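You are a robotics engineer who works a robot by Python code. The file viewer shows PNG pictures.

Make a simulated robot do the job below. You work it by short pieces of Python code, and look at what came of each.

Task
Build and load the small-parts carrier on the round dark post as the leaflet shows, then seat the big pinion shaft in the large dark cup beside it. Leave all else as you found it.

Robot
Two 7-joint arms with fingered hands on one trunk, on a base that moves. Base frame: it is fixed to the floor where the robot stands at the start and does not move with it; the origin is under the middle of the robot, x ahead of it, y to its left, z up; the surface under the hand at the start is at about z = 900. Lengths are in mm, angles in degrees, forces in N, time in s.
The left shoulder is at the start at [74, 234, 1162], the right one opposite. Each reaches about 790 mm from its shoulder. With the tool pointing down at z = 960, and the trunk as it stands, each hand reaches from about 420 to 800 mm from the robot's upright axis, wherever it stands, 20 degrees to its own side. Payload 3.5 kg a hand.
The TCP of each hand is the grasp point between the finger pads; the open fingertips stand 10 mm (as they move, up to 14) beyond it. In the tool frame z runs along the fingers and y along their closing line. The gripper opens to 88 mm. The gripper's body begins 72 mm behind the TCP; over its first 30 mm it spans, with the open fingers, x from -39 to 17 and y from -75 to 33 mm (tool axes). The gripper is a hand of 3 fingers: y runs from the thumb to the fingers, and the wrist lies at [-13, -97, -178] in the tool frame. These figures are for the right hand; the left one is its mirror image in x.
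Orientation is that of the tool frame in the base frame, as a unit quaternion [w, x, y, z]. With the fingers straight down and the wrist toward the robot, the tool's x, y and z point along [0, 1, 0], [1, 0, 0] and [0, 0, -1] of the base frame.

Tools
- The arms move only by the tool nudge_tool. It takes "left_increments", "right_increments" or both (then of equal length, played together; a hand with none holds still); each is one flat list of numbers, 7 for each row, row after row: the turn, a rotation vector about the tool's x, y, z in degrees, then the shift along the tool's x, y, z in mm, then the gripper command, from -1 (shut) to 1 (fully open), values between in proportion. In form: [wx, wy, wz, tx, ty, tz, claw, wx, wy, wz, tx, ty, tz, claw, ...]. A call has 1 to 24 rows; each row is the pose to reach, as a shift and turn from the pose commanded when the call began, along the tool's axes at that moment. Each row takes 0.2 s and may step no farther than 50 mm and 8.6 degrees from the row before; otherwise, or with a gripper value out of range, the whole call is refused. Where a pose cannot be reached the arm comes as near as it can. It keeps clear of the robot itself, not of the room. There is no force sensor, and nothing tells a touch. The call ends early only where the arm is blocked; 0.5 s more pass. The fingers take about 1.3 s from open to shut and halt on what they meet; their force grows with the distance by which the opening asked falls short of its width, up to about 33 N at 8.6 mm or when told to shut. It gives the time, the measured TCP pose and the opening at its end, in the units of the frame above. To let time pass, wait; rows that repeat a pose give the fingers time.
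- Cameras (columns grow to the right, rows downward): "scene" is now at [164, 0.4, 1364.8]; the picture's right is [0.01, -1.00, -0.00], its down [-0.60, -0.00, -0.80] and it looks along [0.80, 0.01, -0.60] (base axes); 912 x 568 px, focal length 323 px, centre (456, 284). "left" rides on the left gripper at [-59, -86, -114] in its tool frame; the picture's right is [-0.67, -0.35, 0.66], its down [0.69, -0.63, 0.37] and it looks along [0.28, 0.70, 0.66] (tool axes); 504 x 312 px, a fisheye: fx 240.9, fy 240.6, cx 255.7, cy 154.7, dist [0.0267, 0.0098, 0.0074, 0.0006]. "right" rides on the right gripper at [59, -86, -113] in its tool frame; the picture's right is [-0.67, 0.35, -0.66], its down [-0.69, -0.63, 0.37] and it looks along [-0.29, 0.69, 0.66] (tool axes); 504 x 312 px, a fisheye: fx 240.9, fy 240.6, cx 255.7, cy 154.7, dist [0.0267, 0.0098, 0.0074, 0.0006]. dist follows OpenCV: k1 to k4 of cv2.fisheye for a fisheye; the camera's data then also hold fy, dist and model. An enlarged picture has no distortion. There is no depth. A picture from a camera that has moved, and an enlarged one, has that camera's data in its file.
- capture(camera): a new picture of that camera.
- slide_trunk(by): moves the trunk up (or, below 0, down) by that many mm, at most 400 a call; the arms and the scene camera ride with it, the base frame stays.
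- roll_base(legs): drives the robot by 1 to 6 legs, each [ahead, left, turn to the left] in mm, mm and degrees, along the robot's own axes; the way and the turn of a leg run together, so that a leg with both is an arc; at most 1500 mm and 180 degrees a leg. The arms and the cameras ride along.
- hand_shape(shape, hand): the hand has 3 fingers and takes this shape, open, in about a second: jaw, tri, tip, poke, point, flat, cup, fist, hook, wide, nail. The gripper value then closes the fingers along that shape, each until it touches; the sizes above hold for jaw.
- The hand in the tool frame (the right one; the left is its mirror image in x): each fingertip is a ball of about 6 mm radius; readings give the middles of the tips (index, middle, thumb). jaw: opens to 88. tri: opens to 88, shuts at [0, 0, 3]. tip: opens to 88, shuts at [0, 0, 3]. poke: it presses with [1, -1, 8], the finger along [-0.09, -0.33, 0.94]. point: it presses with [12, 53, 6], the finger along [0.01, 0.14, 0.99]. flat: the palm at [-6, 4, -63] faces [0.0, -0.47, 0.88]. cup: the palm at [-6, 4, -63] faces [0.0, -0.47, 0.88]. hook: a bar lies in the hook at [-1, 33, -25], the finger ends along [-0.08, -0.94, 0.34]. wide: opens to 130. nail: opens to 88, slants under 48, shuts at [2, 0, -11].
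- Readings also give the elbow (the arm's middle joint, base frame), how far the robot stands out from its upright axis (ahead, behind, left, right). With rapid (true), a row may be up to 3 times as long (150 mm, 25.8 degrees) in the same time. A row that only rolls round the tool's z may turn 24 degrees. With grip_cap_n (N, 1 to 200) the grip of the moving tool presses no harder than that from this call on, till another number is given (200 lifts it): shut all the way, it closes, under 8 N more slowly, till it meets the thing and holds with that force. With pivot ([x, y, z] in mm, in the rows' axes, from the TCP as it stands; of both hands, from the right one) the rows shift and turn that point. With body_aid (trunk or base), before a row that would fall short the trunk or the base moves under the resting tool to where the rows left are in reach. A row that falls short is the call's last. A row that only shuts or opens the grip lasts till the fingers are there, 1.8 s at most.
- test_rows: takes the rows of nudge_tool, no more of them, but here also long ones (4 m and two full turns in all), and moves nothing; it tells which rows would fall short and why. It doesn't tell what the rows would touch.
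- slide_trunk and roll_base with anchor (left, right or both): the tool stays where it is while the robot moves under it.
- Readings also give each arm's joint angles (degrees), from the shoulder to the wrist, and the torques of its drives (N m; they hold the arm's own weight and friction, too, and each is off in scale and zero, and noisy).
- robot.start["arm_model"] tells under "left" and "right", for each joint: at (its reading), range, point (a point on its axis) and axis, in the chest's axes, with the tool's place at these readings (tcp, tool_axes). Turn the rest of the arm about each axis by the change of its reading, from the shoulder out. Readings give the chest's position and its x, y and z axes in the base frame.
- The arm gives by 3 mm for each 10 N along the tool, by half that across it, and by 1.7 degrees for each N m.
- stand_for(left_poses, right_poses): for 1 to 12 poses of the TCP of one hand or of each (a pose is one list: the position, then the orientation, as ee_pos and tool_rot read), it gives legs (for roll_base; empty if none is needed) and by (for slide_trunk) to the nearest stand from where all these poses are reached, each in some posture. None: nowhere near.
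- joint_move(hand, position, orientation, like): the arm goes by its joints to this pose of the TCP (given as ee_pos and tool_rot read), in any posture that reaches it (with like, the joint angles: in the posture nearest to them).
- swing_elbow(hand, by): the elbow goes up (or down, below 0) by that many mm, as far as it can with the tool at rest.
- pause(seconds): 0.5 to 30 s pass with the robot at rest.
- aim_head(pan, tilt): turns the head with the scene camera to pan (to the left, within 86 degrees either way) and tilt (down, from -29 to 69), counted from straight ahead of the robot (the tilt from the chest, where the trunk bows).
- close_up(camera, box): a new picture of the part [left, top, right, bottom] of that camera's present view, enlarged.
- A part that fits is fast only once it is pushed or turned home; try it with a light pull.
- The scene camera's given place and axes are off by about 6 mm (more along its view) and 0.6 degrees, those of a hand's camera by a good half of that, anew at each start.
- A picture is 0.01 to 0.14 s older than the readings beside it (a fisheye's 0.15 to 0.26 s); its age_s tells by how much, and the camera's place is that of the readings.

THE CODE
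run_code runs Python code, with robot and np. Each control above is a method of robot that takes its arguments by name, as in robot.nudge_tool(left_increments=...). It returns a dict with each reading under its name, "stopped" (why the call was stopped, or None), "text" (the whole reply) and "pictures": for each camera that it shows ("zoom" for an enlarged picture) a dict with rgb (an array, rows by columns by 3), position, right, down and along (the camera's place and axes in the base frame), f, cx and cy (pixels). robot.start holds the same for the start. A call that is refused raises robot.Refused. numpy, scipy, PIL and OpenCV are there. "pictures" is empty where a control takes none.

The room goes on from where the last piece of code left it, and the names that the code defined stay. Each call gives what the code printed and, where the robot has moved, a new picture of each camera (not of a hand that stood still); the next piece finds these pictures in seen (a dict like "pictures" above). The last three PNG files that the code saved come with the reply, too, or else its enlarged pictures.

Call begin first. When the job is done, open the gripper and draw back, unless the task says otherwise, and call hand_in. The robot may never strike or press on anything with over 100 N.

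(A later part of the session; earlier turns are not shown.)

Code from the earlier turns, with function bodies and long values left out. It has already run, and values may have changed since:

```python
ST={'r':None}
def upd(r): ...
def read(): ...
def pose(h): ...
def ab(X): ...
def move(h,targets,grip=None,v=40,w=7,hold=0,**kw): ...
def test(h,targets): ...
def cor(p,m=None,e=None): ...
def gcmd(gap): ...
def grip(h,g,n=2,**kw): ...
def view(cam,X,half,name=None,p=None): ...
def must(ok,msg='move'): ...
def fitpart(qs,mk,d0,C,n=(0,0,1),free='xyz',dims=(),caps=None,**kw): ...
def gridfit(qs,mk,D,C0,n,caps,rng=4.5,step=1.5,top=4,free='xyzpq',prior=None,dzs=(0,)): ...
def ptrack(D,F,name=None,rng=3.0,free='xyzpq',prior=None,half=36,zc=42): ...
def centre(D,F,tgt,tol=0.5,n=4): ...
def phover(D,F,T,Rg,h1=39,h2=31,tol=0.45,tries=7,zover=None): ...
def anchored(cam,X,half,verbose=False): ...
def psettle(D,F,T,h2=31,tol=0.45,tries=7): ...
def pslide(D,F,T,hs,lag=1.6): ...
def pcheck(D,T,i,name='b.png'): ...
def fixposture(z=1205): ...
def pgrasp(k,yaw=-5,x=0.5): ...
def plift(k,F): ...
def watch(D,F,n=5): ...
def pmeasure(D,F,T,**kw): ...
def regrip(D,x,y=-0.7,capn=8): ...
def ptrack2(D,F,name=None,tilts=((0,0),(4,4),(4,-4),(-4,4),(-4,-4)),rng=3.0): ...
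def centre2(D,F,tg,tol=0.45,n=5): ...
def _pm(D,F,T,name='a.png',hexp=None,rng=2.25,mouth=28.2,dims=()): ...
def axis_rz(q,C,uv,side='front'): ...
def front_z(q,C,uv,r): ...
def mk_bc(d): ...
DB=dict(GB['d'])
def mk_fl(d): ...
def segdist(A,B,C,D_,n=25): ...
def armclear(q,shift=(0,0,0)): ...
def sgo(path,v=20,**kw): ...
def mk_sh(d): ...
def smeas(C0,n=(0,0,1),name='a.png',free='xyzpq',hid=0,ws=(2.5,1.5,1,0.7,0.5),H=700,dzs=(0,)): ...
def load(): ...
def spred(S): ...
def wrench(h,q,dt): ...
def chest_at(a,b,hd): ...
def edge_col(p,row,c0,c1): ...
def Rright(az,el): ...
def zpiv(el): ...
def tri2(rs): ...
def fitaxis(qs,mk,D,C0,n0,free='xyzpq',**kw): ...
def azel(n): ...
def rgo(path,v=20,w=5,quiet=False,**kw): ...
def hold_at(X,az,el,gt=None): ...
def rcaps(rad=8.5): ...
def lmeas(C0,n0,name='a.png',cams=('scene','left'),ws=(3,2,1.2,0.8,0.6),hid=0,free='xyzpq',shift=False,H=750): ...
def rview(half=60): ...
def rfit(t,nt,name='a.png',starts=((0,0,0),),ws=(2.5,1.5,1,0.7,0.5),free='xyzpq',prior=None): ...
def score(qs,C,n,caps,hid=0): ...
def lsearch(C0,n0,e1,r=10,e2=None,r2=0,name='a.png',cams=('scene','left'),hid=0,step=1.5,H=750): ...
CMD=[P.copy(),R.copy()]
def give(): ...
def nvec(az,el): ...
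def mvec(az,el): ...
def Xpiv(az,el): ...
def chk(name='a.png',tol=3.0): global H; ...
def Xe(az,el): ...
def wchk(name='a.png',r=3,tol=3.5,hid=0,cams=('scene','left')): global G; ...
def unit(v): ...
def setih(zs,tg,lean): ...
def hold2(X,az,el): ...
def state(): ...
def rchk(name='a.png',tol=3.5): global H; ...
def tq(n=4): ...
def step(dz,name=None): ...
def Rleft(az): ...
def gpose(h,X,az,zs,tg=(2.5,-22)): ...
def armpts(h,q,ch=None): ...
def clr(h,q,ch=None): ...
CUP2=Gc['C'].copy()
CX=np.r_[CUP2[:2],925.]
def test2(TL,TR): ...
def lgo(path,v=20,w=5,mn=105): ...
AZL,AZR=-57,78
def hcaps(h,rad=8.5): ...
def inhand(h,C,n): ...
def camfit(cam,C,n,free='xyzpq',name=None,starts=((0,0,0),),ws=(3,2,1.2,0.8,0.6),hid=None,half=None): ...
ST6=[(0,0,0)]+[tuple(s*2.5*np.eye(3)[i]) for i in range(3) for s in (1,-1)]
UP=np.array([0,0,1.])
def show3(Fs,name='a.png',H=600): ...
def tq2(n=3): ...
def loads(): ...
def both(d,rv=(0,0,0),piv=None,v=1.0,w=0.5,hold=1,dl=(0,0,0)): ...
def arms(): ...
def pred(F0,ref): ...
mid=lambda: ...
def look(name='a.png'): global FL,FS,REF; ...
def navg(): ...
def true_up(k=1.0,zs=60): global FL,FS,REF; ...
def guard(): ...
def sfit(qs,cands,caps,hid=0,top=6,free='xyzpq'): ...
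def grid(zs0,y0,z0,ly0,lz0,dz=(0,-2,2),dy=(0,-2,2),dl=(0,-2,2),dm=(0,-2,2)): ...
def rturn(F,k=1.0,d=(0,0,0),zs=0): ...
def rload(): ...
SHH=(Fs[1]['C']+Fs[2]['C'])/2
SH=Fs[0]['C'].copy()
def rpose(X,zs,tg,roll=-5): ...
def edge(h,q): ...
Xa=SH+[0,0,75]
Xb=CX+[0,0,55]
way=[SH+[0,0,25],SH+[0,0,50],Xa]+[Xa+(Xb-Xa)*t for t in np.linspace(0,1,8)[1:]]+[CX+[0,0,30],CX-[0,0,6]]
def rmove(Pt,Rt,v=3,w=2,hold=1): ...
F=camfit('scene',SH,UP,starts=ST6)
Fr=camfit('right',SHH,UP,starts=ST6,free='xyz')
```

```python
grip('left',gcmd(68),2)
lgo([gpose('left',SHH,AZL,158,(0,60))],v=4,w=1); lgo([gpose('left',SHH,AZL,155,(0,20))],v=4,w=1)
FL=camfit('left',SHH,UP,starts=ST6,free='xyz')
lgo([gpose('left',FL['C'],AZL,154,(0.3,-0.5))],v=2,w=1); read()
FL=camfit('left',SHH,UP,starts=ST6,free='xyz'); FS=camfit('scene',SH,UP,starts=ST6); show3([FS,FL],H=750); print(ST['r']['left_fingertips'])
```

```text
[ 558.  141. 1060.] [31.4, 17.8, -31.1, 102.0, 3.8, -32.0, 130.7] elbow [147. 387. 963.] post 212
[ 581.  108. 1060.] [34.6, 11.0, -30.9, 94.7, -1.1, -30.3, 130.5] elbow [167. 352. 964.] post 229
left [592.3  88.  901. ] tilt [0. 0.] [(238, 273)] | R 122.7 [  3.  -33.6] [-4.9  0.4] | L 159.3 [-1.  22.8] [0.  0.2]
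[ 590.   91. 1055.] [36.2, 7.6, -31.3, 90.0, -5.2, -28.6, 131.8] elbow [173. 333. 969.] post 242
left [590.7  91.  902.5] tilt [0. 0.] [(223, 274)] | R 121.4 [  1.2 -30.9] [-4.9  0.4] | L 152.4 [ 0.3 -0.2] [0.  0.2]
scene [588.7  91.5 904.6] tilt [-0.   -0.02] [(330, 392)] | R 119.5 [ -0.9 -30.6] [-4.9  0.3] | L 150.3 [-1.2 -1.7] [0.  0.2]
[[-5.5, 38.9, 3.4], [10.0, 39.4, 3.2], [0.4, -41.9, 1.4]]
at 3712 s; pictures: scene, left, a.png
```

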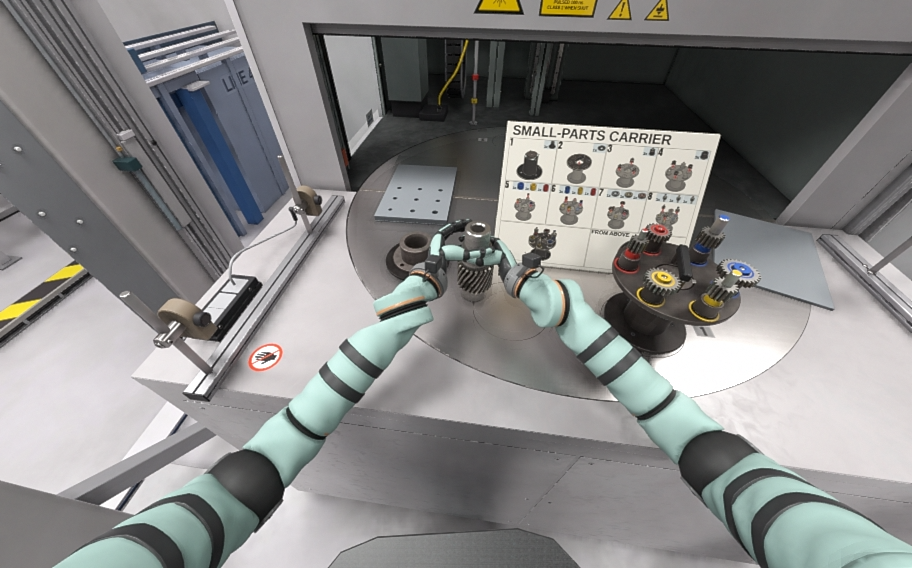

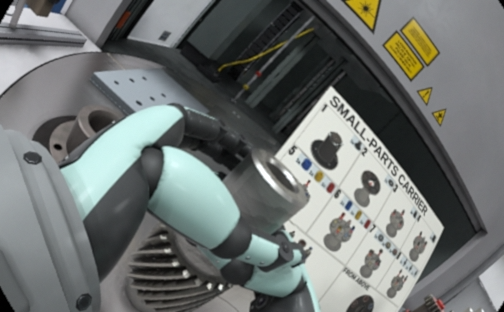

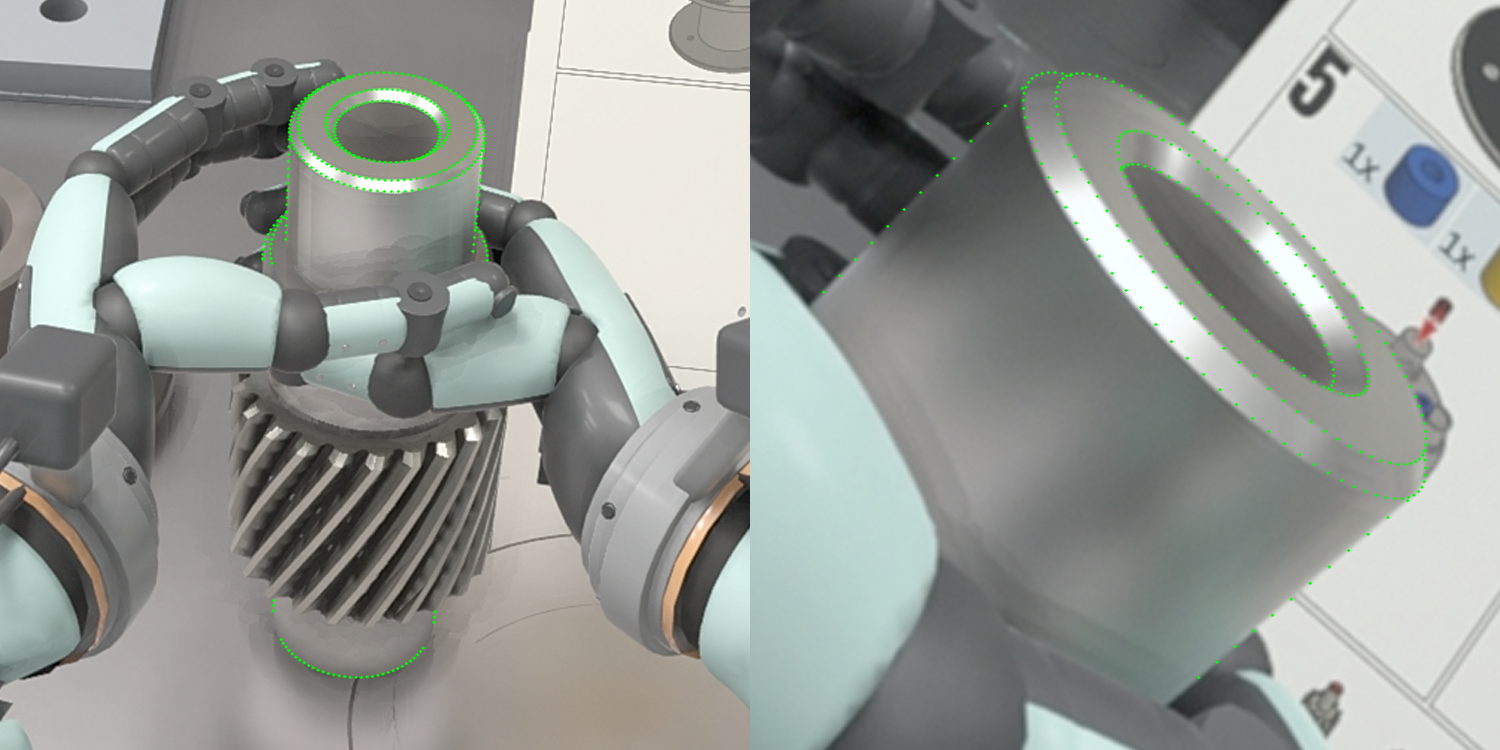

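```python
P,R=pose('left'); lgo([(P+[0,0,1.5]+R[:,2]*1.2,R)],v=1); TL0=tq2()['left']
grip('left',gcmd(54),1); grip('left',-1,2,grip_cap_n=5); loads(); grip('left',-1,4,grip_cap_n=200); loads()
DP0=pose('left')[0]-pose('right')[0]; REF=mid(); look(None)
for k in range(4):
    both((0,0,2.5)); loads(); look(name='a.png' if k==3 else None)
    must(inhand('left',FL['C'],FL['n'])[0]<161,'slipping')
arms()
```

```text
[ 592.   89. 1056.] [36.5, 7.4, -31.2, 89.9, -4.9, -28.9, 131.7] elbow [174. 332. 970.] post 242
  L [-2.3  0.4  0.1] 41.0 [[-5.1, 27.0, 2.9], [9.6, 27.3, 3.2], [0.2, -25.4, 2.2]] 
  R [-0.9 -4.6 -1.3] 29.7 [[4.9, 18.9, 0.7], [-10.7, 13.1, 0.8], [-0.7, -17.5, 0.3]] sum [-3.2 -4.2 -1.2]
  L [-2.3  0.9 -0.9] 32.2 [[-3.4, 24.3, 2.7], [8.6, 26.2, 3.3], [0.8, -23.9, 1.3]] 
  R [-0.5 -5.1 -1.5] 29.8 [[3.8, 19.1, 0.4], [-10.7, 13.1, 0.8], [-0.7, -17.5, 0.3]] sum [-2.8 -4.2 -2.4]
scene [588.7  91.5 904.5] tilt [ 0.01 -0.02] [(320, 386)] | R 119.6 [ -0.9 -30.6] [-4.8  0.2] | L 152.7 [ 0.6 -5.1] [0.4 0.3]
left [590.3  91.1 902.4] tilt [-0.06  0.01] [(219, 268)] | R 121.6 [  0.7 -30.8] [-4.8  0.3] | L 154.8 [ 1.7 -4. ] [0.3 0.2]
  L [-0.2  0.2  3.2] 32.4 [[-3.4, 24.3, 2.7], [8.6, 26.2, 3.3], [1.3, -23.5, 2.1]] 
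  R [ 0.9 -3.8  3.6] 29.9 [[4.2, 19.3, 1.7], [-9.2, 12.7, -0.2], [-0.7, -17.5, 0.3]] sum [ 0.7 -3.6  6.8]
scene [588.6  91.4 904.5] tilt [ 0.   -0.02] [(324, 382)] | R 119.9 [ -1.  -30.6] [-4.9  0.3] | L 153.1 [-0.6 -4.5] [0.  0.2]
left [589.2  91.5 900.5] tilt [ 0.04 -0.  ] [(219, 265)] | R 123.8 [ -0.4 -30.5] [-4.9  0.4] | L 157.1 [ 0.  -4.3] [0.1 0.2]
  L [3.7 0.2 5.9] 31.1 [[-2.1, 25.1, 3.4], [11.5, 25.3, 3.0], [1.7, -24.3, 2.9]] 
  R [ 2.3 -2.7 12.2] 30.2 [[4.2, 19.3, 1.7], [-8.5, 11.5, 0.6], [-0.7, -17.5, 0.3]] sum [ 6.  -2.5 18.1]
scene [588.6  91.2 904.6] tilt [ 0.14 -0.11] [(320, 376)] | R 121.4 [ -0.3 -31.6] [-5.3  0.5] | L 154.6 [-0.6 -4.3] [0.1 0.3]
left [589.7  90.1 902. ] tilt [ 0.09 -0.23] [(224, 266)] | R 123.9 [  0.8 -32.9] [-5.3  0.4] | L 157.2 [-0.7 -2.5] [-0.   0.4]
  L [3.8 0.3 6.4] 30.5 [[-2.1, 25.1, 3.4], [12.5, 24.6, 2.7], [2.9, -24.7, 1.9]] 
  R [-0.9  1.7 22.4] 29.6 [[4.2, 19.3, 1.7], [-9.6, 13.5, 1.0], [-2.4, -16.8, 0.1]] sum [ 2.9  2.  28.8]
scene [590.8  87.8 906. ] tilt [-0.36  0.98] [(314, 370)] | R 121.5 [ -0.9 -30.3] [-5.8  2. ] | L 155.7 [-2.2 -5.8] [ 0.2 -0.8]
left [593.1  87.8 904.4] tilt [-0.37  0.93] [(224, 269)] | R 122.8 [  1.3 -30.2] [-5.8  2. ] | L 157.3 [-0.4 -4.6] [ 0.2 -0.8]
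  L [2.5 0.2 5.8] 30.7 [[-2.1, 25.1, 3.4], [12.5, 24.6, 2.7], [2.9, -24.7, 1.9]] 
  R [ 1.1  2.  23.2] 29.5 [[4.2, 19.3, 1.7], [-9.6, 13.5, 1.0], [-2.2, -16.6, -1.0]] sum [ 3.6  2.2 29. ]
scene [591.6  87.4 908.6] tilt [-0.69  0.9 ] [(312, 376)] | R 121.3 [ -0.5 -31.4] [-6.2  1.9] | L 155.1 [-2.1 -4.5] [-0.1 -0.9]
left [594.3  87.5 906.7] tilt [-0.78  0.77] [(226, 269)] | R 123.0 [  2.  -31.4] [-6.2  1.8] | L 157.0 [-0.2 -2.9] [-0.3 -0.8]
 left [ 593.9   87.3 1063.7] elb [181. 331. 970.] clr 240 edge 109 right [ 593.4  120.6 1030.4] elb [ 269. -240.  980.] clr 101 edge 85 rel [1.9 1.8 0.3]
at 3729 s; pictures: scene, right, left, a.png
```

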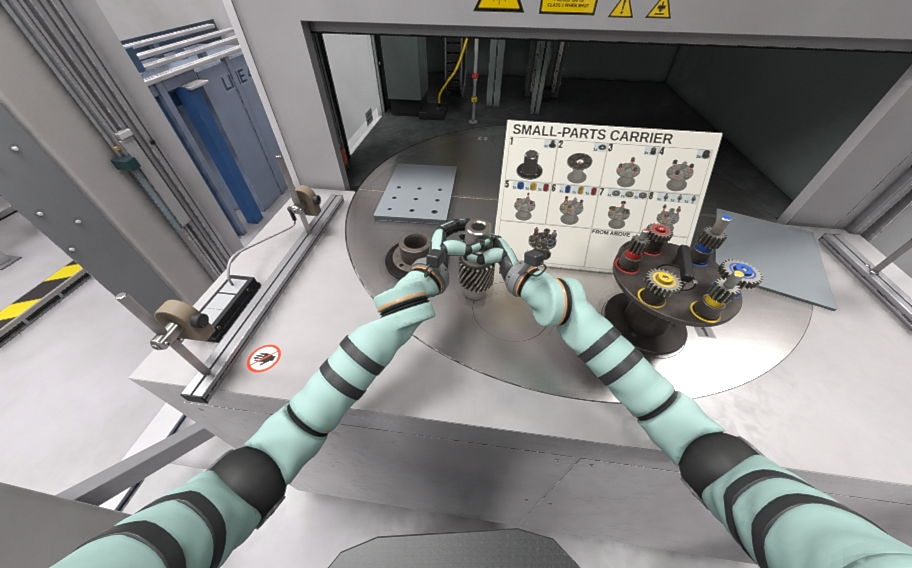

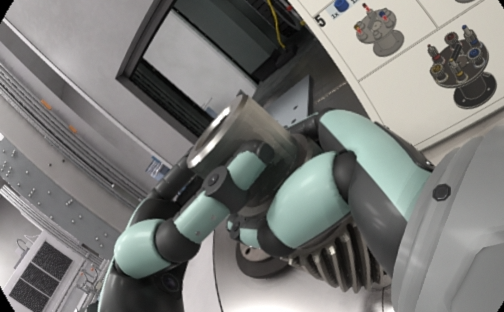

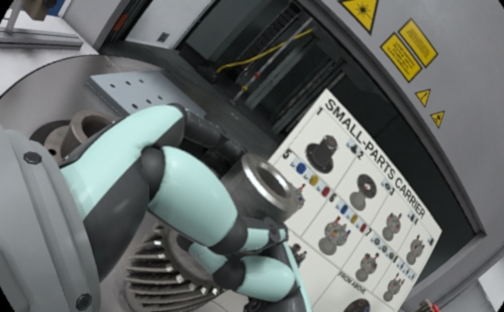

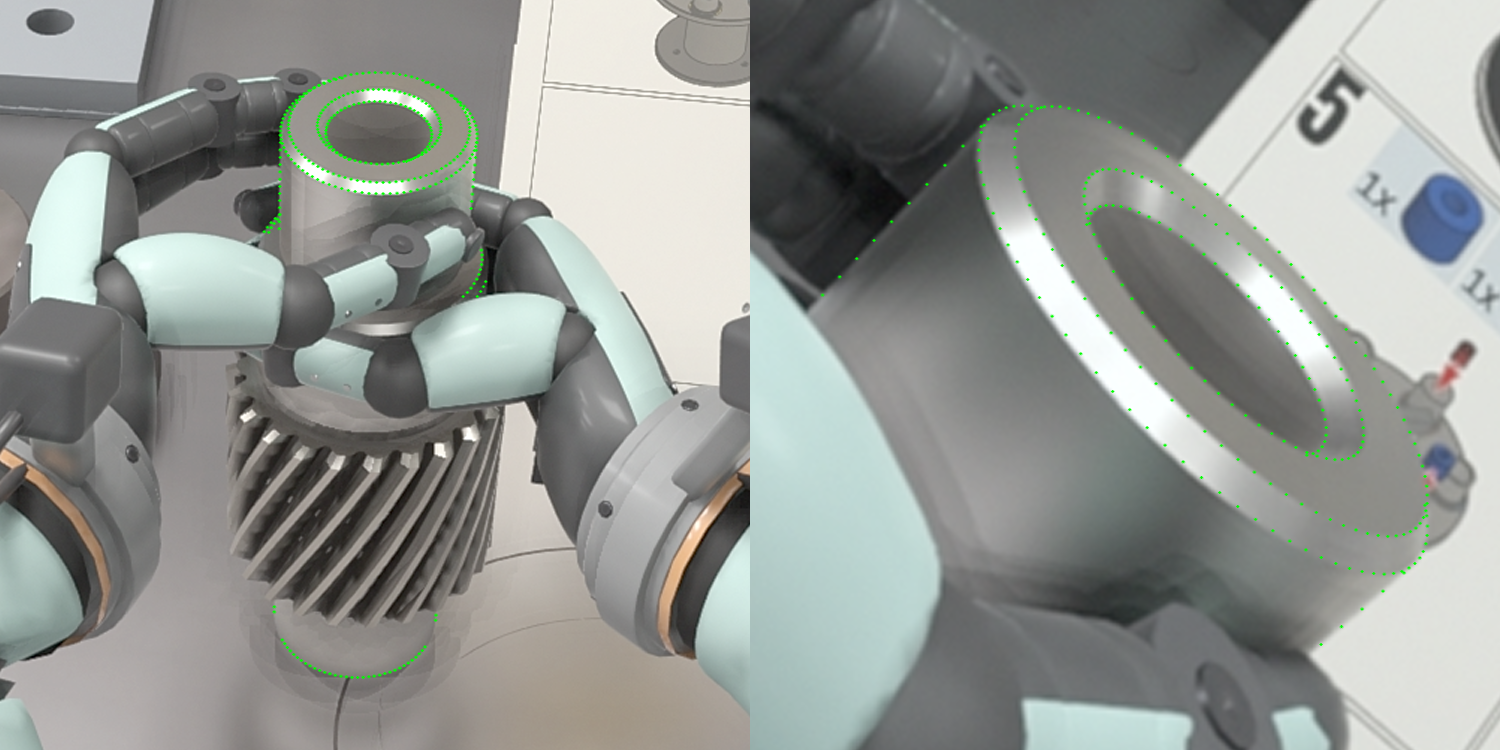

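```python
def guard():
    zl=inhand('left',FS['C'],FS['n']); zr=inhand('right',FS['C'],FS['n']); must(zl[0]<159.5 and zr[0]<125,'slipping'); must(-10<zl[1][1]<1,'left pinch moved'); must(np.abs(navg()[:2]).max()<0.06,'tilted')
both((0,0,1),dl=(0,0,1.2)); upd(robot.pause(seconds=4)); loads(); look(None); guard(); DP0=pose('left')[0]-pose('right')[0]
for k in range(3):
    both((0,0,23),v=1.3); arms(); look(name='a.png' if k==2 else None); guard()
loads(); print(ST['r']['right_joint angles'])
```

```text
L [ 1.6 -0.2  8.1] 30.0 [[-3.3, 24.7, 3.8], [10.8, 24.7, 3.2], [2.0, -23.9, 2.4]] 
  R [ 3.7  2.  19.2] 29.4 [[4.0, 18.7, 0.3], [-9.6, 13.5, 1.0], [-3.1, -16.4, -0.5]] sum [ 5.3  1.8 27.3]
scene [590.6  82.7 909.4] tilt [-0.3   3.15] [(303, 363)] | R 122.4 [ -1.6 -31.2] [-6.   3.9] | L 157.4 [-1.4 -6.3] [ 1.9 -2.7]
left [591.1  82.6 906.7] tilt [-0.33  3.15] [(226, 265)] | R 125.1 [ -1.2 -31.1] [-6.   3.9] | L 160.1 [-1.  -6.1] [ 1.9 -2.7]
 left [ 594.3   88.5 1090.1] elb [191. 335. 978.] clr 232 edge 120 right [ 592.2  120.7 1057.5] elb [ 272. -236.  981.] clr 102 edge 88 rel [ 2.1  1.4 -2.1]
scene [589.6  82.2 933.6] tilt [-0.09  3.58] [(307, 353)] | R 123.6 [  0.1 -30.9] [-5.8  4.7] | L 156.8 [-2.2 -5.6] [ 2.4 -2.9]
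left [590.9  82.1 931.2] tilt [-0.15  3.45] [(231, 264)] | R 125.8 [  1.2 -31.1] [-5.9  4.5] | L 159.1 [-1.5 -4.7] [ 2.3 -2.8]
 left [ 594.4   87.3 1113.6] elb [201. 339. 986.] clr 223 edge 128 right [ 593.5  120.8 1080.5] elb [ 278. -234.  985.] clr 101 edge 90 rel [ 0.9  0.  -1.6]
scene [591.1  82.3 956.5] tilt [-0.71  3.37] [(301, 351)] | R 123.5 [ -0.9 -31.5] [-6.4  4.8] | L 157.3 [-2.  -6.4] [ 1.6 -3. ]
left [593.3  82.5 953.6] tilt [-0.68  3.25] [(226, 265)] | R 126.2 [  1.3 -31.2] [-6.3  4.6] | L 160.3 [-0.1 -5.2] [ 1.5 -2.9]
 left [ 595.3   87.6 1136. ] elb [211. 339. 994.] clr 217 edge 134 right [ 594.3  120.9 1102.9] elb [ 285. -233.  991.] clr 101 edge 92 rel [ 1.1  0.2 -1.6]
scene [591.9  82.8 979. ] tilt [-1.01  3.36] [(302, 348)] | R 123.6 [ -1.6 -31.1] [-6.7  4.6] | L 157.3 [-2.7 -7.1] [ 1.3 -3.3]
left [593.8  81.7 977.6] tilt [-1.19  3.47] [(239, 267)] | R 124.9 [ -0.  -31.9] [-6.9  4.7] | L 158.7 [-2.  -5.7] [ 1.2 -3.5]
Traceback (most recent call last):
  File "code280", line 5, in <module>
    both((0,0,23),v=1.3); arms(); look(name='a.png' if k==2 else None); guard()
                                                                        ~~~~~^^
  File "code280", line 2, in guard
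    zl=inhand('left',FS['C'],FS['n']); zr=inhand('right',FS['C'],FS['n']); must(zl[0]<159.5 and zr[0]<125,'slipping'); must(-10<zl[1][1]<1,'left pinch moved'); must(np.abs(navg()[:2]).max()<0.06,'tilted')
                                                                                                                                                                ~~~~^^^^^^^^^^^^^^^^^^^^^^^^^^^^^^^^^^^^^^^^
  File "code72", line 7, in must
    if not ok: raise Halt(msg)
               ^^^^^^^^^^^^^^^
Halt: tilted
at 3749 s; pictures: scene, right, left, a.png
```

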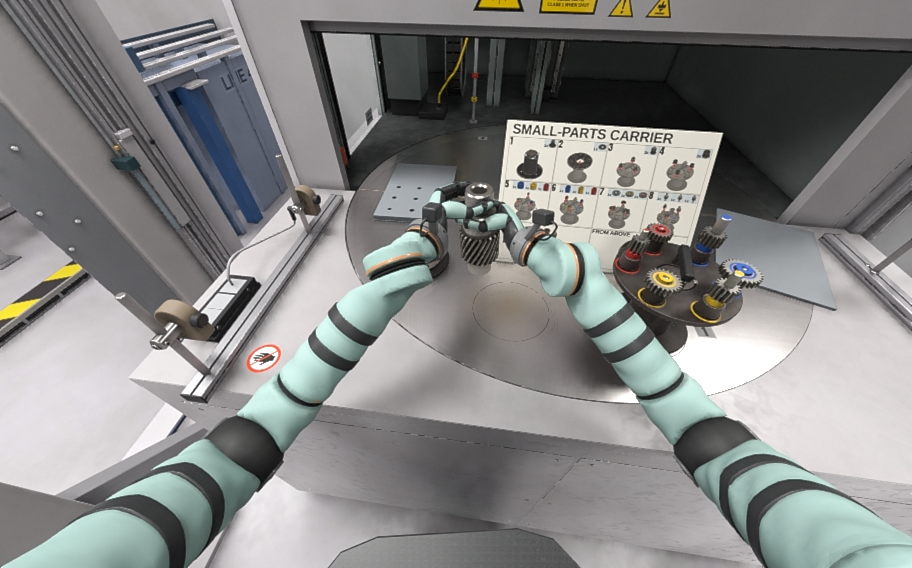

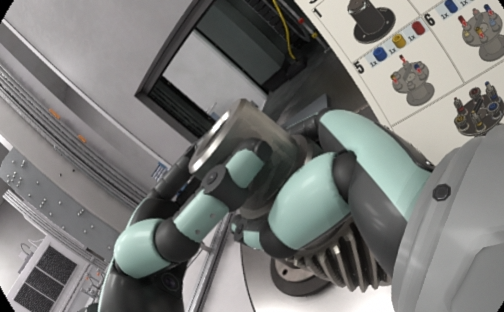

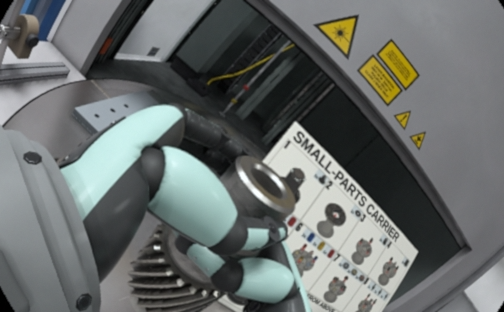

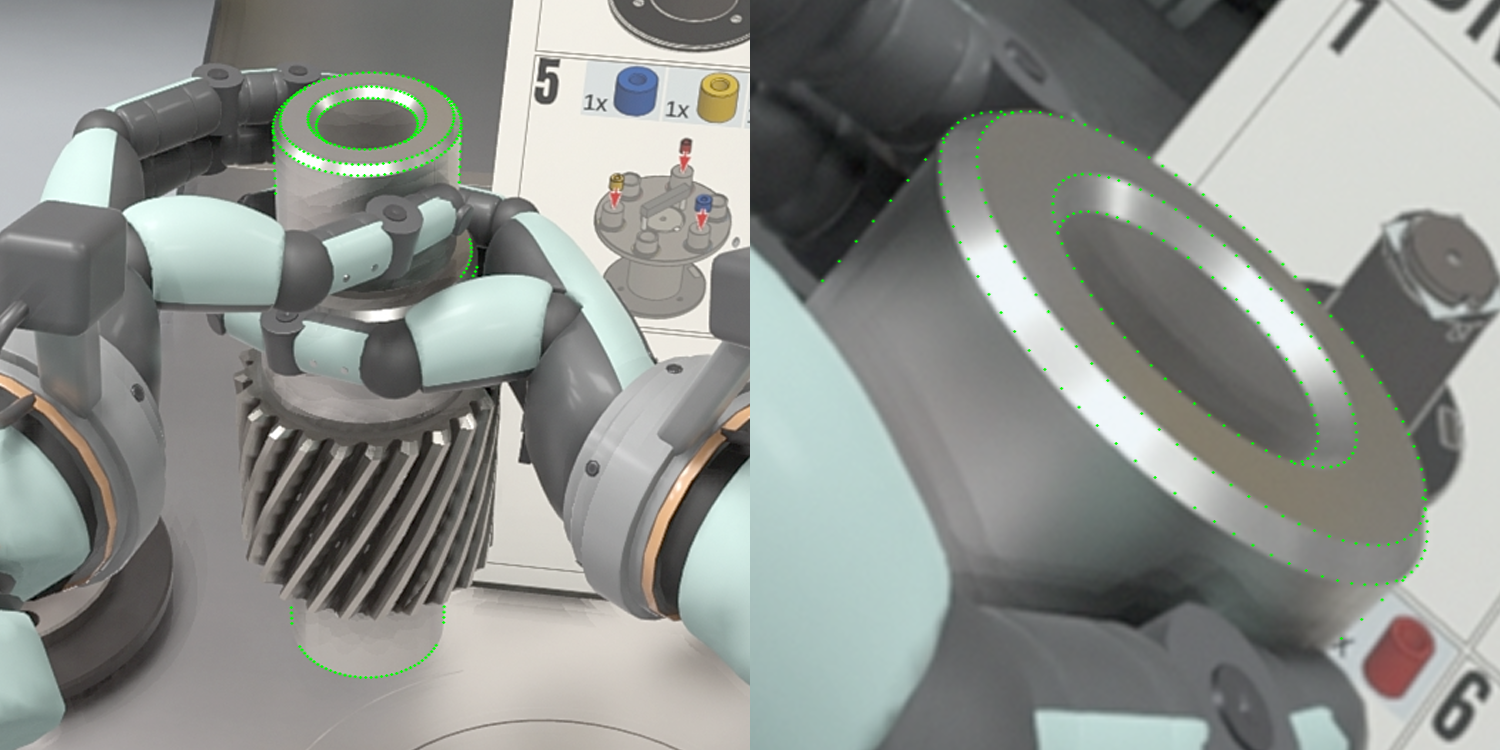

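```python
both((0,0,1),dl=(0,0,-1.0)); look(None)
true_up(k=1.0,zs=90); look(None); guard(); arms(); DP0=pose('left')[0]-pose('right')[0]
for k in range(3):
    u=unit(np.r_[CUP2[:2]-FS['C'][:2],0]); both(u*24,v=1.3); arms(); look(name='a.png' if k==2 else None); guard(); must(FS['C'][2]>974,'low'); print(ST['r']['right_joint angles'],ST['r']['left_fingertips'])
```

```text
scene [590.7  82.6 979.7] tilt [-0.67  3.45] [(298, 337)] | R 125.0 [  0.8 -31.5] [-6.6  4.9] | L 157.0 [-2.8 -7. ] [ 1.6 -3.2]
left [592.7  81.5 978.2] tilt [-0.89  3.56] [(230, 267)] | R 126.3 [  2.3 -32.1] [-6.8  5. ] | L 158.5 [-2.1 -5.7] [ 1.5 -3.4]
scene [589.6  87.  979.5] tilt [0.03 0.42] [(293, 338)] | R 124.5 [ -1.2 -31.5] [-6.6  5.4] | L 157.8 [-1.6 -7.3] [ 1.7 -3.6]
left [590.6  86.6 976.4] tilt [-0.01  0.49] [(239, 263)] | R 127.5 [ -0.2 -31.8] [-6.6  5.5] | L 161.0 [-1.  -6.6] [ 1.7 -3.7]
 left [ 595.   83. 1137.] elb [ 221.  356. 1009.] clr 198 edge 140 right [ 593.8  119.1 1106.6] elb [ 279. -230.  986.] clr 102 edge 90 rel [ 1.2 -2.6 -4.3]
 left [ 606.8  103.3 1135.4] elb [ 224.  370. 1016.] clr 185 edge 143 right [ 606.9  140.7 1105. ] elb [ 291. -210.  991.] clr 109 edge 91 rel [-1.2 -1.3  0. ]
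scene [602.5 107.3 978.4] tilt [-0.1   0.61] [(309, 341)] | R 124.1 [ -1.5 -32.4] [-6.6  5.4] | L 157.4 [-0.8 -7.3] [ 1.7 -3.9]
left [605.6 107.5 975.5] tilt [-0.24  0.63] [(239, 266)] | R 126.7 [  1.2 -31.9] [-6.8  5.4] | L 160.3 [ 1.7 -6.1] [ 1.6 -4. ]
[38.4, 20.9, -21.6, 94.3, -149.1, 28.9, -92.7] [[-2.4, 25.1, 2.8], [10.8, 24.7, 3.2], [1.5, -23.8, 1.9]]
 left [ 620.6  123.6 1136.4] elb [ 227.  384. 1023.] clr 172 edge 148 right [ 618.5  159.9 1105.4] elb [ 301. -192.  998.] clr 115 edge 96 rel [ 1.  -0.2  0.6]
scene [614.6 127.2 978.6] tilt [-0.09  0.98] [(302, 343)] | R 124.3 [ -1.2 -30.9] [-6.5  5.9] | L 158.2 [-1.8 -8.7] [ 1.7 -4.1]
left [617.3 126.5 976.8] tilt [-0.22  0.82] [(241, 267)] | R 125.8 [  1.3 -31.8] [-6.6  5.7] | L 160.0 [-0.5 -6.5] [ 1.5 -4. ]
[41.6, 18.4, -22.4, 89.2, -149.3, 27.4, -92.8] [[-2.3, 24.6, 3.4], [10.8, 24.7, 3.2], [1.5, -23.8, 1.9]]
 left [ 632.1  145.3 1136.2] elb [ 231.  400. 1036.] clr 156 edge 156 right [ 631.1  183.7 1105. ] elb [ 315. -176. 1011.] clr 119 edge 107 rel [-0.1 -2.3  0.8]
scene [628.1 147.9 978.6] tilt [-0.85  1.44] [(312, 337)] | R 124.3 [ -2.1 -33. ] [-7.2  5.5] | L 158.1 [-1.7 -9. ] [ 1.1 -4.9]
left [630.4 148.7 976.1] tilt [-0.93  1.47] [(247, 269)] | R 126.7 [ -0.1 -32. ] [-7.3  5.5] | L 160.7 [ 0.4 -8.7] [ 1.1 -5. ]
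[45.6, 16.8, -24.1, 83.4, -147.6, 25.3, -93.6] [[-2.1, 21.8, 3.5], [11.5, 23.7, 3.8], [3.2, -22.0, 1.5]]
at 3766 s; pictures: scene, right, left, a.png
```

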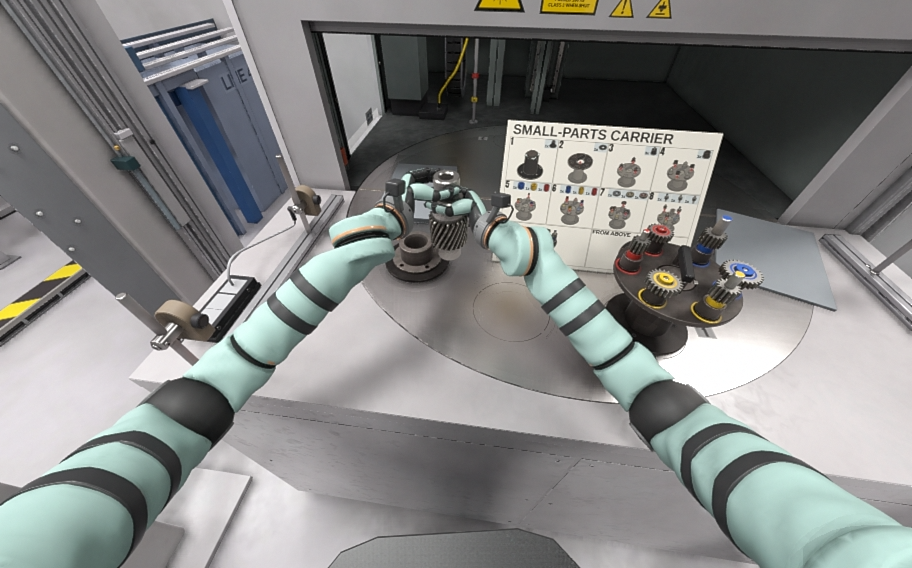

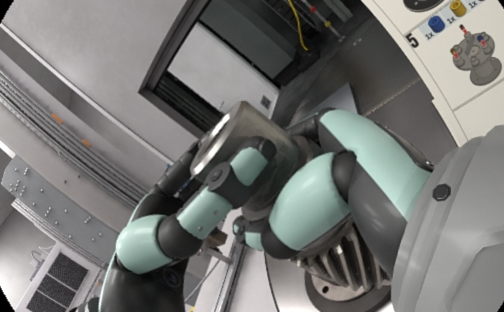

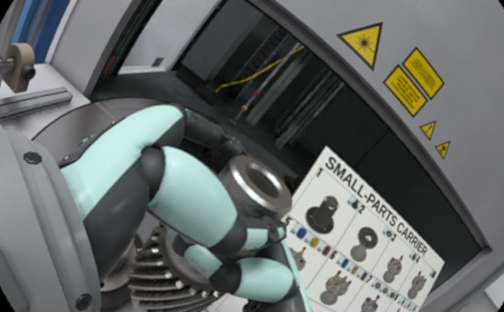

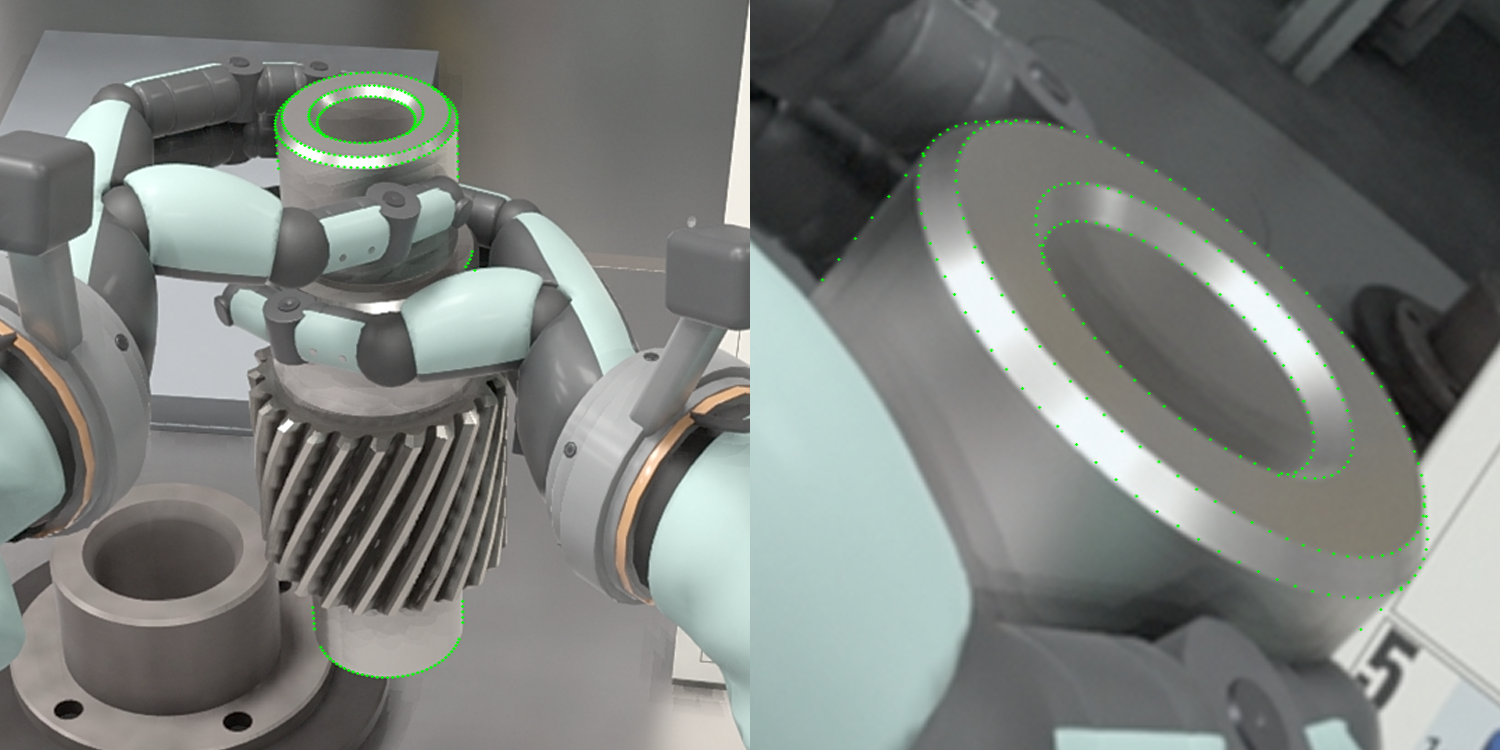

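```python
def cupfit(C0,caps=None,free='xyz'):
    q=cor(view('scene',C0-[0,0,15],75)); cs=hcaps('left')+hcaps('right')+[(FS['C']+FS['n']*15,FS['C']+FS['n']*30,26),(FS['C']+FS['n']*55,FS['C']+FS['n']*90,42)]
    out=[fitpart([q],mk_bc,DB,C0+np.array(s,float),free=free,ws=(3,2,1.2,0.8,0.6),caps=cs) for s in ((0,0,0),(2,0,0),(-2,0,0),(0,2,0),(0,-2,0))]
    Fc=max(out,key=lambda F:F['inl'][0][0]); Fc['q']=q; print('cup',ab(Fc['C']).round(1),Fc['inl']); return Fc
Fc=cupfit(CUP2); Fc2=cupfit(np.r_[Fc['C'][:2],964.5],free='xy')
upd(robot.swing_elbow(hand='left',by=-40)); read(); upd(robot.pause(seconds=1)); arms(); look(None); loads(); show3([Fc,FS],H=700)
```

```text
cup [675.4 230.6 964.2] [(188, 205)]
cup [675.1 230.5 964.5] [(184, 205)]
 left [ 631.4  144.4 1134.8] elb [ 217.  344. 1002.] clr 206 edge 134 right [ 629.9  182.6 1106.2] elb [ 315. -176. 1012.] clr 119 edge 109 rel [ 0.3 -2.  -1.8]
scene [629.2 147.1 979.7] tilt [-1.41  1.87] [(306, 344)] | R 124.5 [ -1.3 -31.6] [-7.6  5.8] | L 155.8 [-0.9 -9.8] [ 1.  -5.7]
left [633.4 148.6 978.3] tilt [-1.69  1.7 ] [(222, 254)] | R 125.7 [  2.1 -30.2] [-7.9  5.6] | L 157.3 [ 2.5 -8.9] [ 0.6 -5.7]
  L [6.  2.4 6.3] 29.1 [[-6.9, 23.1, 2.9], [11.8, 24.2, 2.4], [-0.5, -22.2, 1.3]] 
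  R [ 8.6  6.4 28.6] 29.6 [[3.7, 17.7, 1.5], [-7.9, 13.0, 1.4], [-6.9, -16.9, -1.6]] sum [14.6  8.8 34.9]
at 3770 s; pictures: scene, a.png
```

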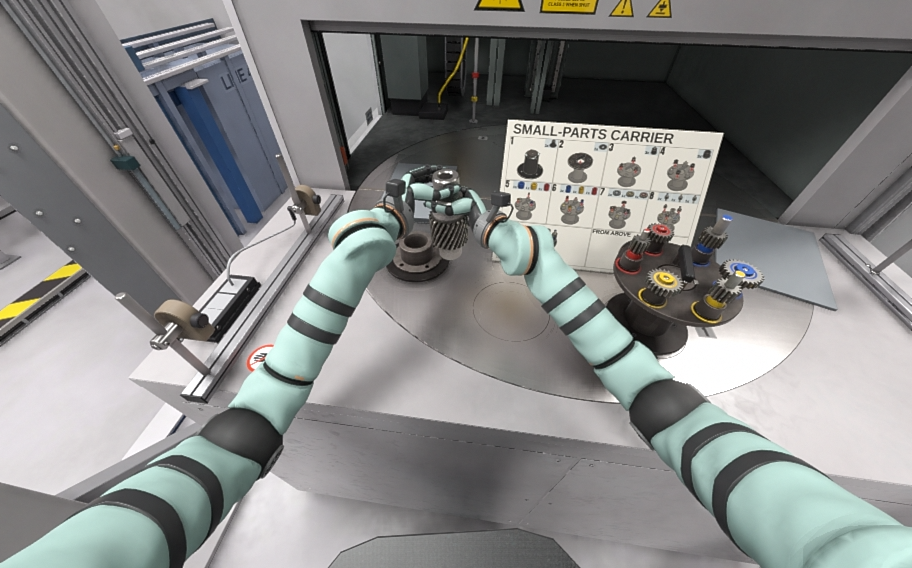

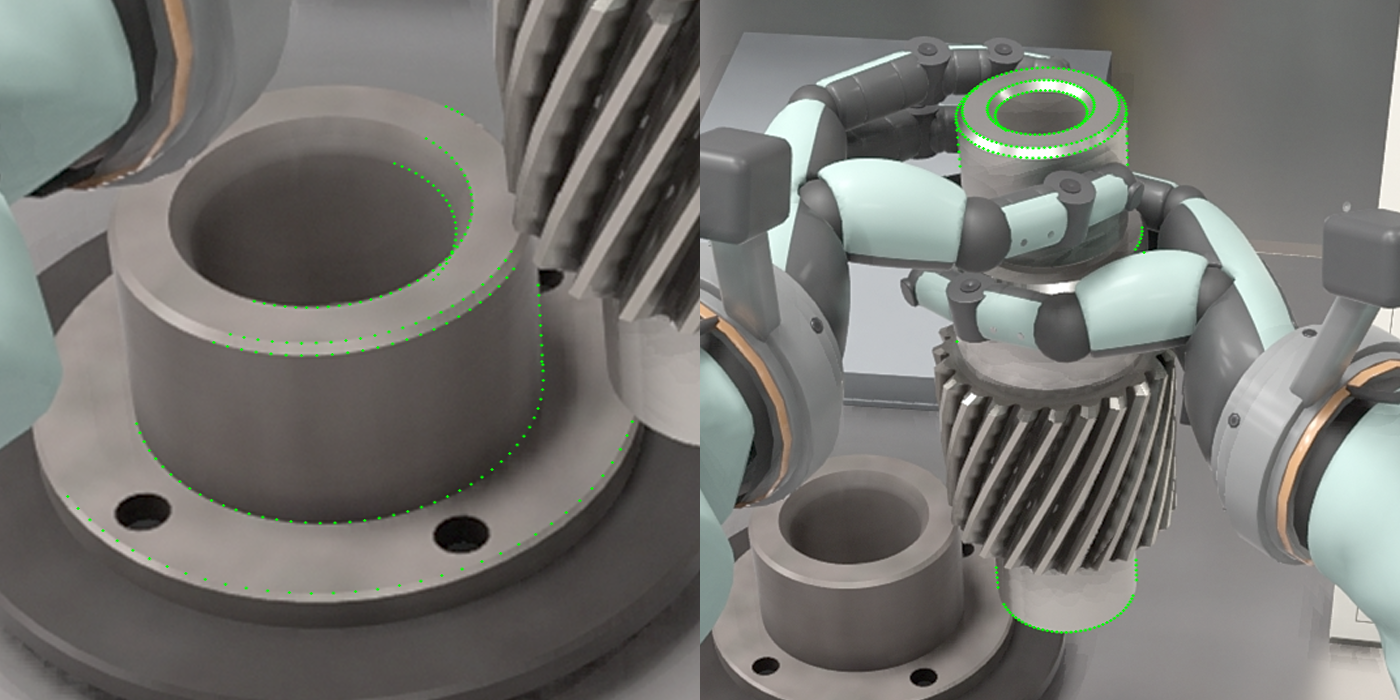

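```python
CUP3=Fc['C'].copy()
def guard():
    zl=inhand('left',FS['C'],FS['n']); zr=inhand('right',FS['C'],FS['n']); must(zl[0]<162 and zr[0]<127,'slipping'); must(-18<zl[1][1]<1,'left pinch moved'); must(np.abs(navg()[:2]).max()<0.08,'tilted')
for k in range(4):
    d=np.r_[CUP3[:2]-FS['C'][:2],0]; d=d*min(1,24/np.linalg.norm(d)); both(d,v=1.3); arms(); look(name='a.png' if k==3 else None); guard(); must(FS['C'][2]>973,'low'); print(ST['r']['right_joint angles'],ST['r']['left_fingertips'])
```

```text
left [ 644.7  165.  1135.6] elb [ 223.  369. 1014.] clr 181 edge 141 right [ 642.   204.1 1104. ] elb [ 322. -154. 1021.] clr 129 edge 117 rel [ 1.4 -3.   1.2]
scene [640.1 166.2 977.2] tilt [-1.15  3.12] [(298, 334)] | R 125.1 [ -1.7 -31.4] [-7.5  7. ] | L 159.4 [ -1.1 -12.6] [ 2.2 -6.4]
left [643.4 166.  974.3] tilt [-1.23  3.19] [(215, 235)] | R 127.6 [  1.4 -31.1] [-7.6  7.1] | L 162.2 [  1.5 -11. ] [ 2.1 -6.5]
[48.9, 13.9, -24.5, 77.3, -147.8, 23.0, -93.8] [[-3.4, 22.3, 2.4], [11.1, 23.0, 3.2], [0.2, -21.7, 1.8]]
 left [ 657.3  186.8 1135.9] elb [ 229.  385. 1025.] clr 163 edge 146 right [ 653.3  226.  1104.9] elb [ 332. -134. 1033.] clr 137 edge 131 rel [ 2.8 -3.1  0.6]
scene [652.2 187.2 977. ] tilt [-1.3   3.31] [(290, 328)] | R 126.1 [ -1.2 -31.8] [-7.7  7.1] | L 159.8 [ -2.  -12.9] [ 1.9 -6.7]
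left [654.6 186.8 974.6] tilt [-1.32  3.34] [(232, 246)] | R 128.3 [  1.1 -31.8] [-7.7  7.1] | L 162.2 [ -0.2 -11.5] [ 1.9 -6.7]
[52.9, 11.6, -25.6, 70.3, -145.7, 19.8, -94.3] [[-2.8, 21.6, 1.4], [11.1, 23.0, 3.2], [2.0, -21.5, 1.8]]
 left [ 668.6  209.4 1134.6] elb [ 232.  401. 1036.] clr 145 edge 154 right [ 666.1  247.5 1103.1] elb [ 340. -114. 1049.] clr 146 edge 148 rel [ 1.3 -2.   1.1]
scene [663.2 207.8 976.1] tilt [-1.29  3.73] [(295, 332)] | R 125.4 [ -3. -32.] [-7.8  7.6] | L 159.5 [ -2.8 -12.3] [ 2.3 -7.1]
left [666.  207.9 974.4] tilt [-1.45  3.72] [(233, 251)] | R 126.9 [ -0.5 -31.6] [-7.9  7.6] | L 161.2 [ -0.6 -11.2] [ 2.2 -7.2]
[57.2, 9.4, -27.1, 62.6, -142.5, 15.9, -94.9] [[-2.8, 21.6, 1.4], [11.1, 23.0, 3.2], [0.6, -20.3, 2.2]]
 left [ 680.3  229.1 1135.2] elb [ 238.  417. 1051.] clr 126 edge 164 right [ 678.4  268.9 1103.9] elb [ 351.  -93. 1073.] clr 153 edge 173 rel [ 0.7 -3.7  0.9]
scene [676.9 229.7 976. ] tilt [-1.98  3.6 ] [(293, 323)] | R 126.4 [ -2.9 -31.8] [-8.3  7.4] | L 160.4 [ -1.7 -13.8] [ 1.6 -7.2]
left [679.9 230.6 974.7] tilt [-2.    3.59] [(222, 254)] | R 127.5 [ -0.2 -30.6] [-8.3  7.3] | L 161.7 [  1.2 -13.1] [ 1.6 -7.2]
[63.0, 7.8, -30.6, 52.8, -135.3, 9.9, -95.9] [[-2.8, 21.6, 1.4], [11.1, 23.0, 3.2], [2.2, -20.0, 1.7]]
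at 3789 s; pictures: scene, right, left, a.png
```

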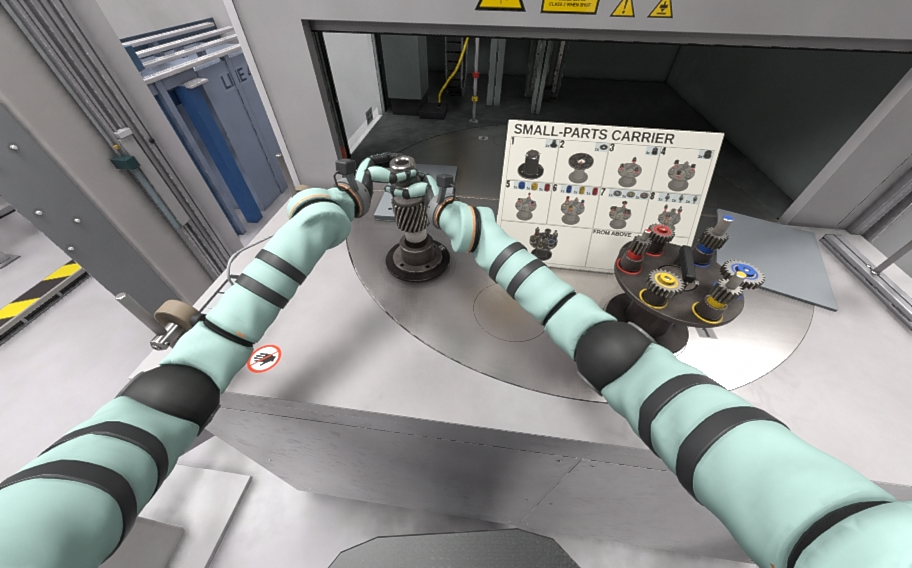

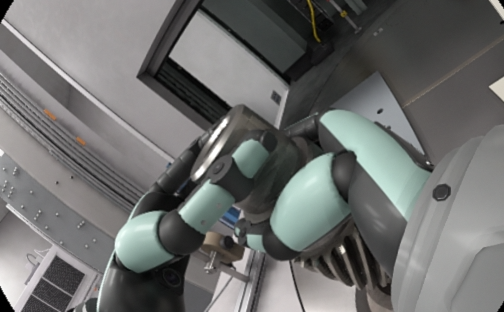

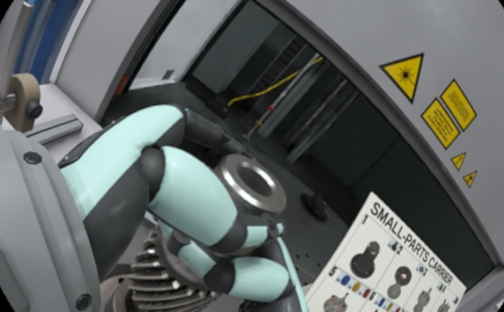

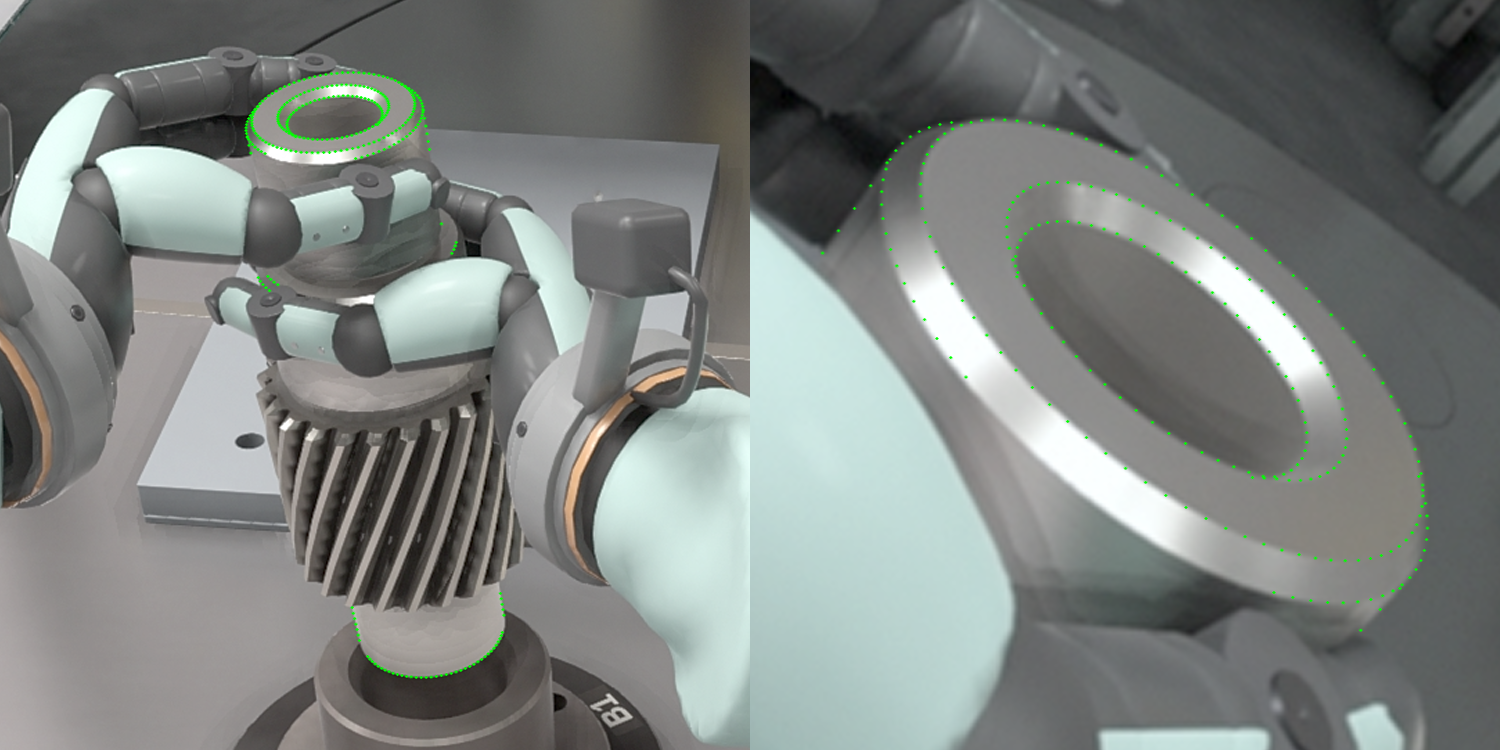

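```python
def arms():
    s=''
    for h in ('left','right'):
        q=ST['r'][h+'_joint angles']; W=armpts(h,q); e=edge(h,q); c=clr(h,q)
        s+=' %s %s elb %s clr %d edge %d'%(h,ab(pose(h)[0]).round(1),ab(W[3]).round(),c,e)
        if not(c>(110 if h=='left' else 75) and e>68): print(s); must(False,'clearance')
    print(s,'rel',ab(pose('left')[0]-pose('right')[0]-DP0).round(1))
true_up(k=1.05,zs=0); arms(); look(None); guard()
Fc=cupfit(CUP3); print('off',ab(FS['C']-Fc['C']).round(1))
d=np.r_[(Fc['C']-FS['C'])[:2],-5]; both(d,v=0.7); arms(); look(None); Fc=cupfit(CUP3); print('off',ab(FS['C']-Fc['C']).round(1)); show3([FS,Fc],H=750)
```

```text
left [ 685.7  219.8 1134. ] elb [ 246.  413. 1060.] clr 129 edge 171 right [ 684.1  260.2 1105.7] elb [ 356. -100. 1077.] clr 146 edge 178 rel [ 0.4 -4.3 -2.1]
scene [678.9 227.3 976. ] tilt [-0.58  1.11] [(290, 325)] | R 126.3 [ -3.5 -31.1] [-8.9  8.5] | L 159.8 [ -1.3 -13.7] [ 1.7 -8.9]
left [681.6 228.1 974.7] tilt [-0.83  0.88] [(207, 227)] | R 127.3 [ -1.4 -30.6] [-9.1  8.3] | L 161.0 [  0.5 -12.7] [ 1.4 -8.9]
cup [676.  230.6 963.8] [(302, 380)]
off [ 2.8 -3.3 12.2]
 left [ 682.   221.7 1129.2] elb [ 243.  417. 1058.] clr 126 edge 170 right [ 680.9  263.5 1100.4] elb [ 352.  -96. 1072.] clr 151 edge 173 rel [-0.1 -5.7 -1.6]
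scene [675.6 229.9 971.3] tilt [-0.46  1.33] [(277, 320)] | R 125.8 [ -3.4 -31.3] [-8.6  8.5] | L 159.8 [  0.1 -14.3] [ 2.1 -8.7]
left [677.9 229.8 969.1] tilt [-0.42  1.24] [(196, 217)] | R 127.6 [ -0.9 -31.4] [-8.5  8.4] | L 161.8 [  2.  -12.7] [ 2.1 -8.6]
cup [676.2 230.7 963.6] [(280, 368)]
off [-0.7 -0.8  7.7]
at 3795 s; pictures: scene, right, left, a.png
```

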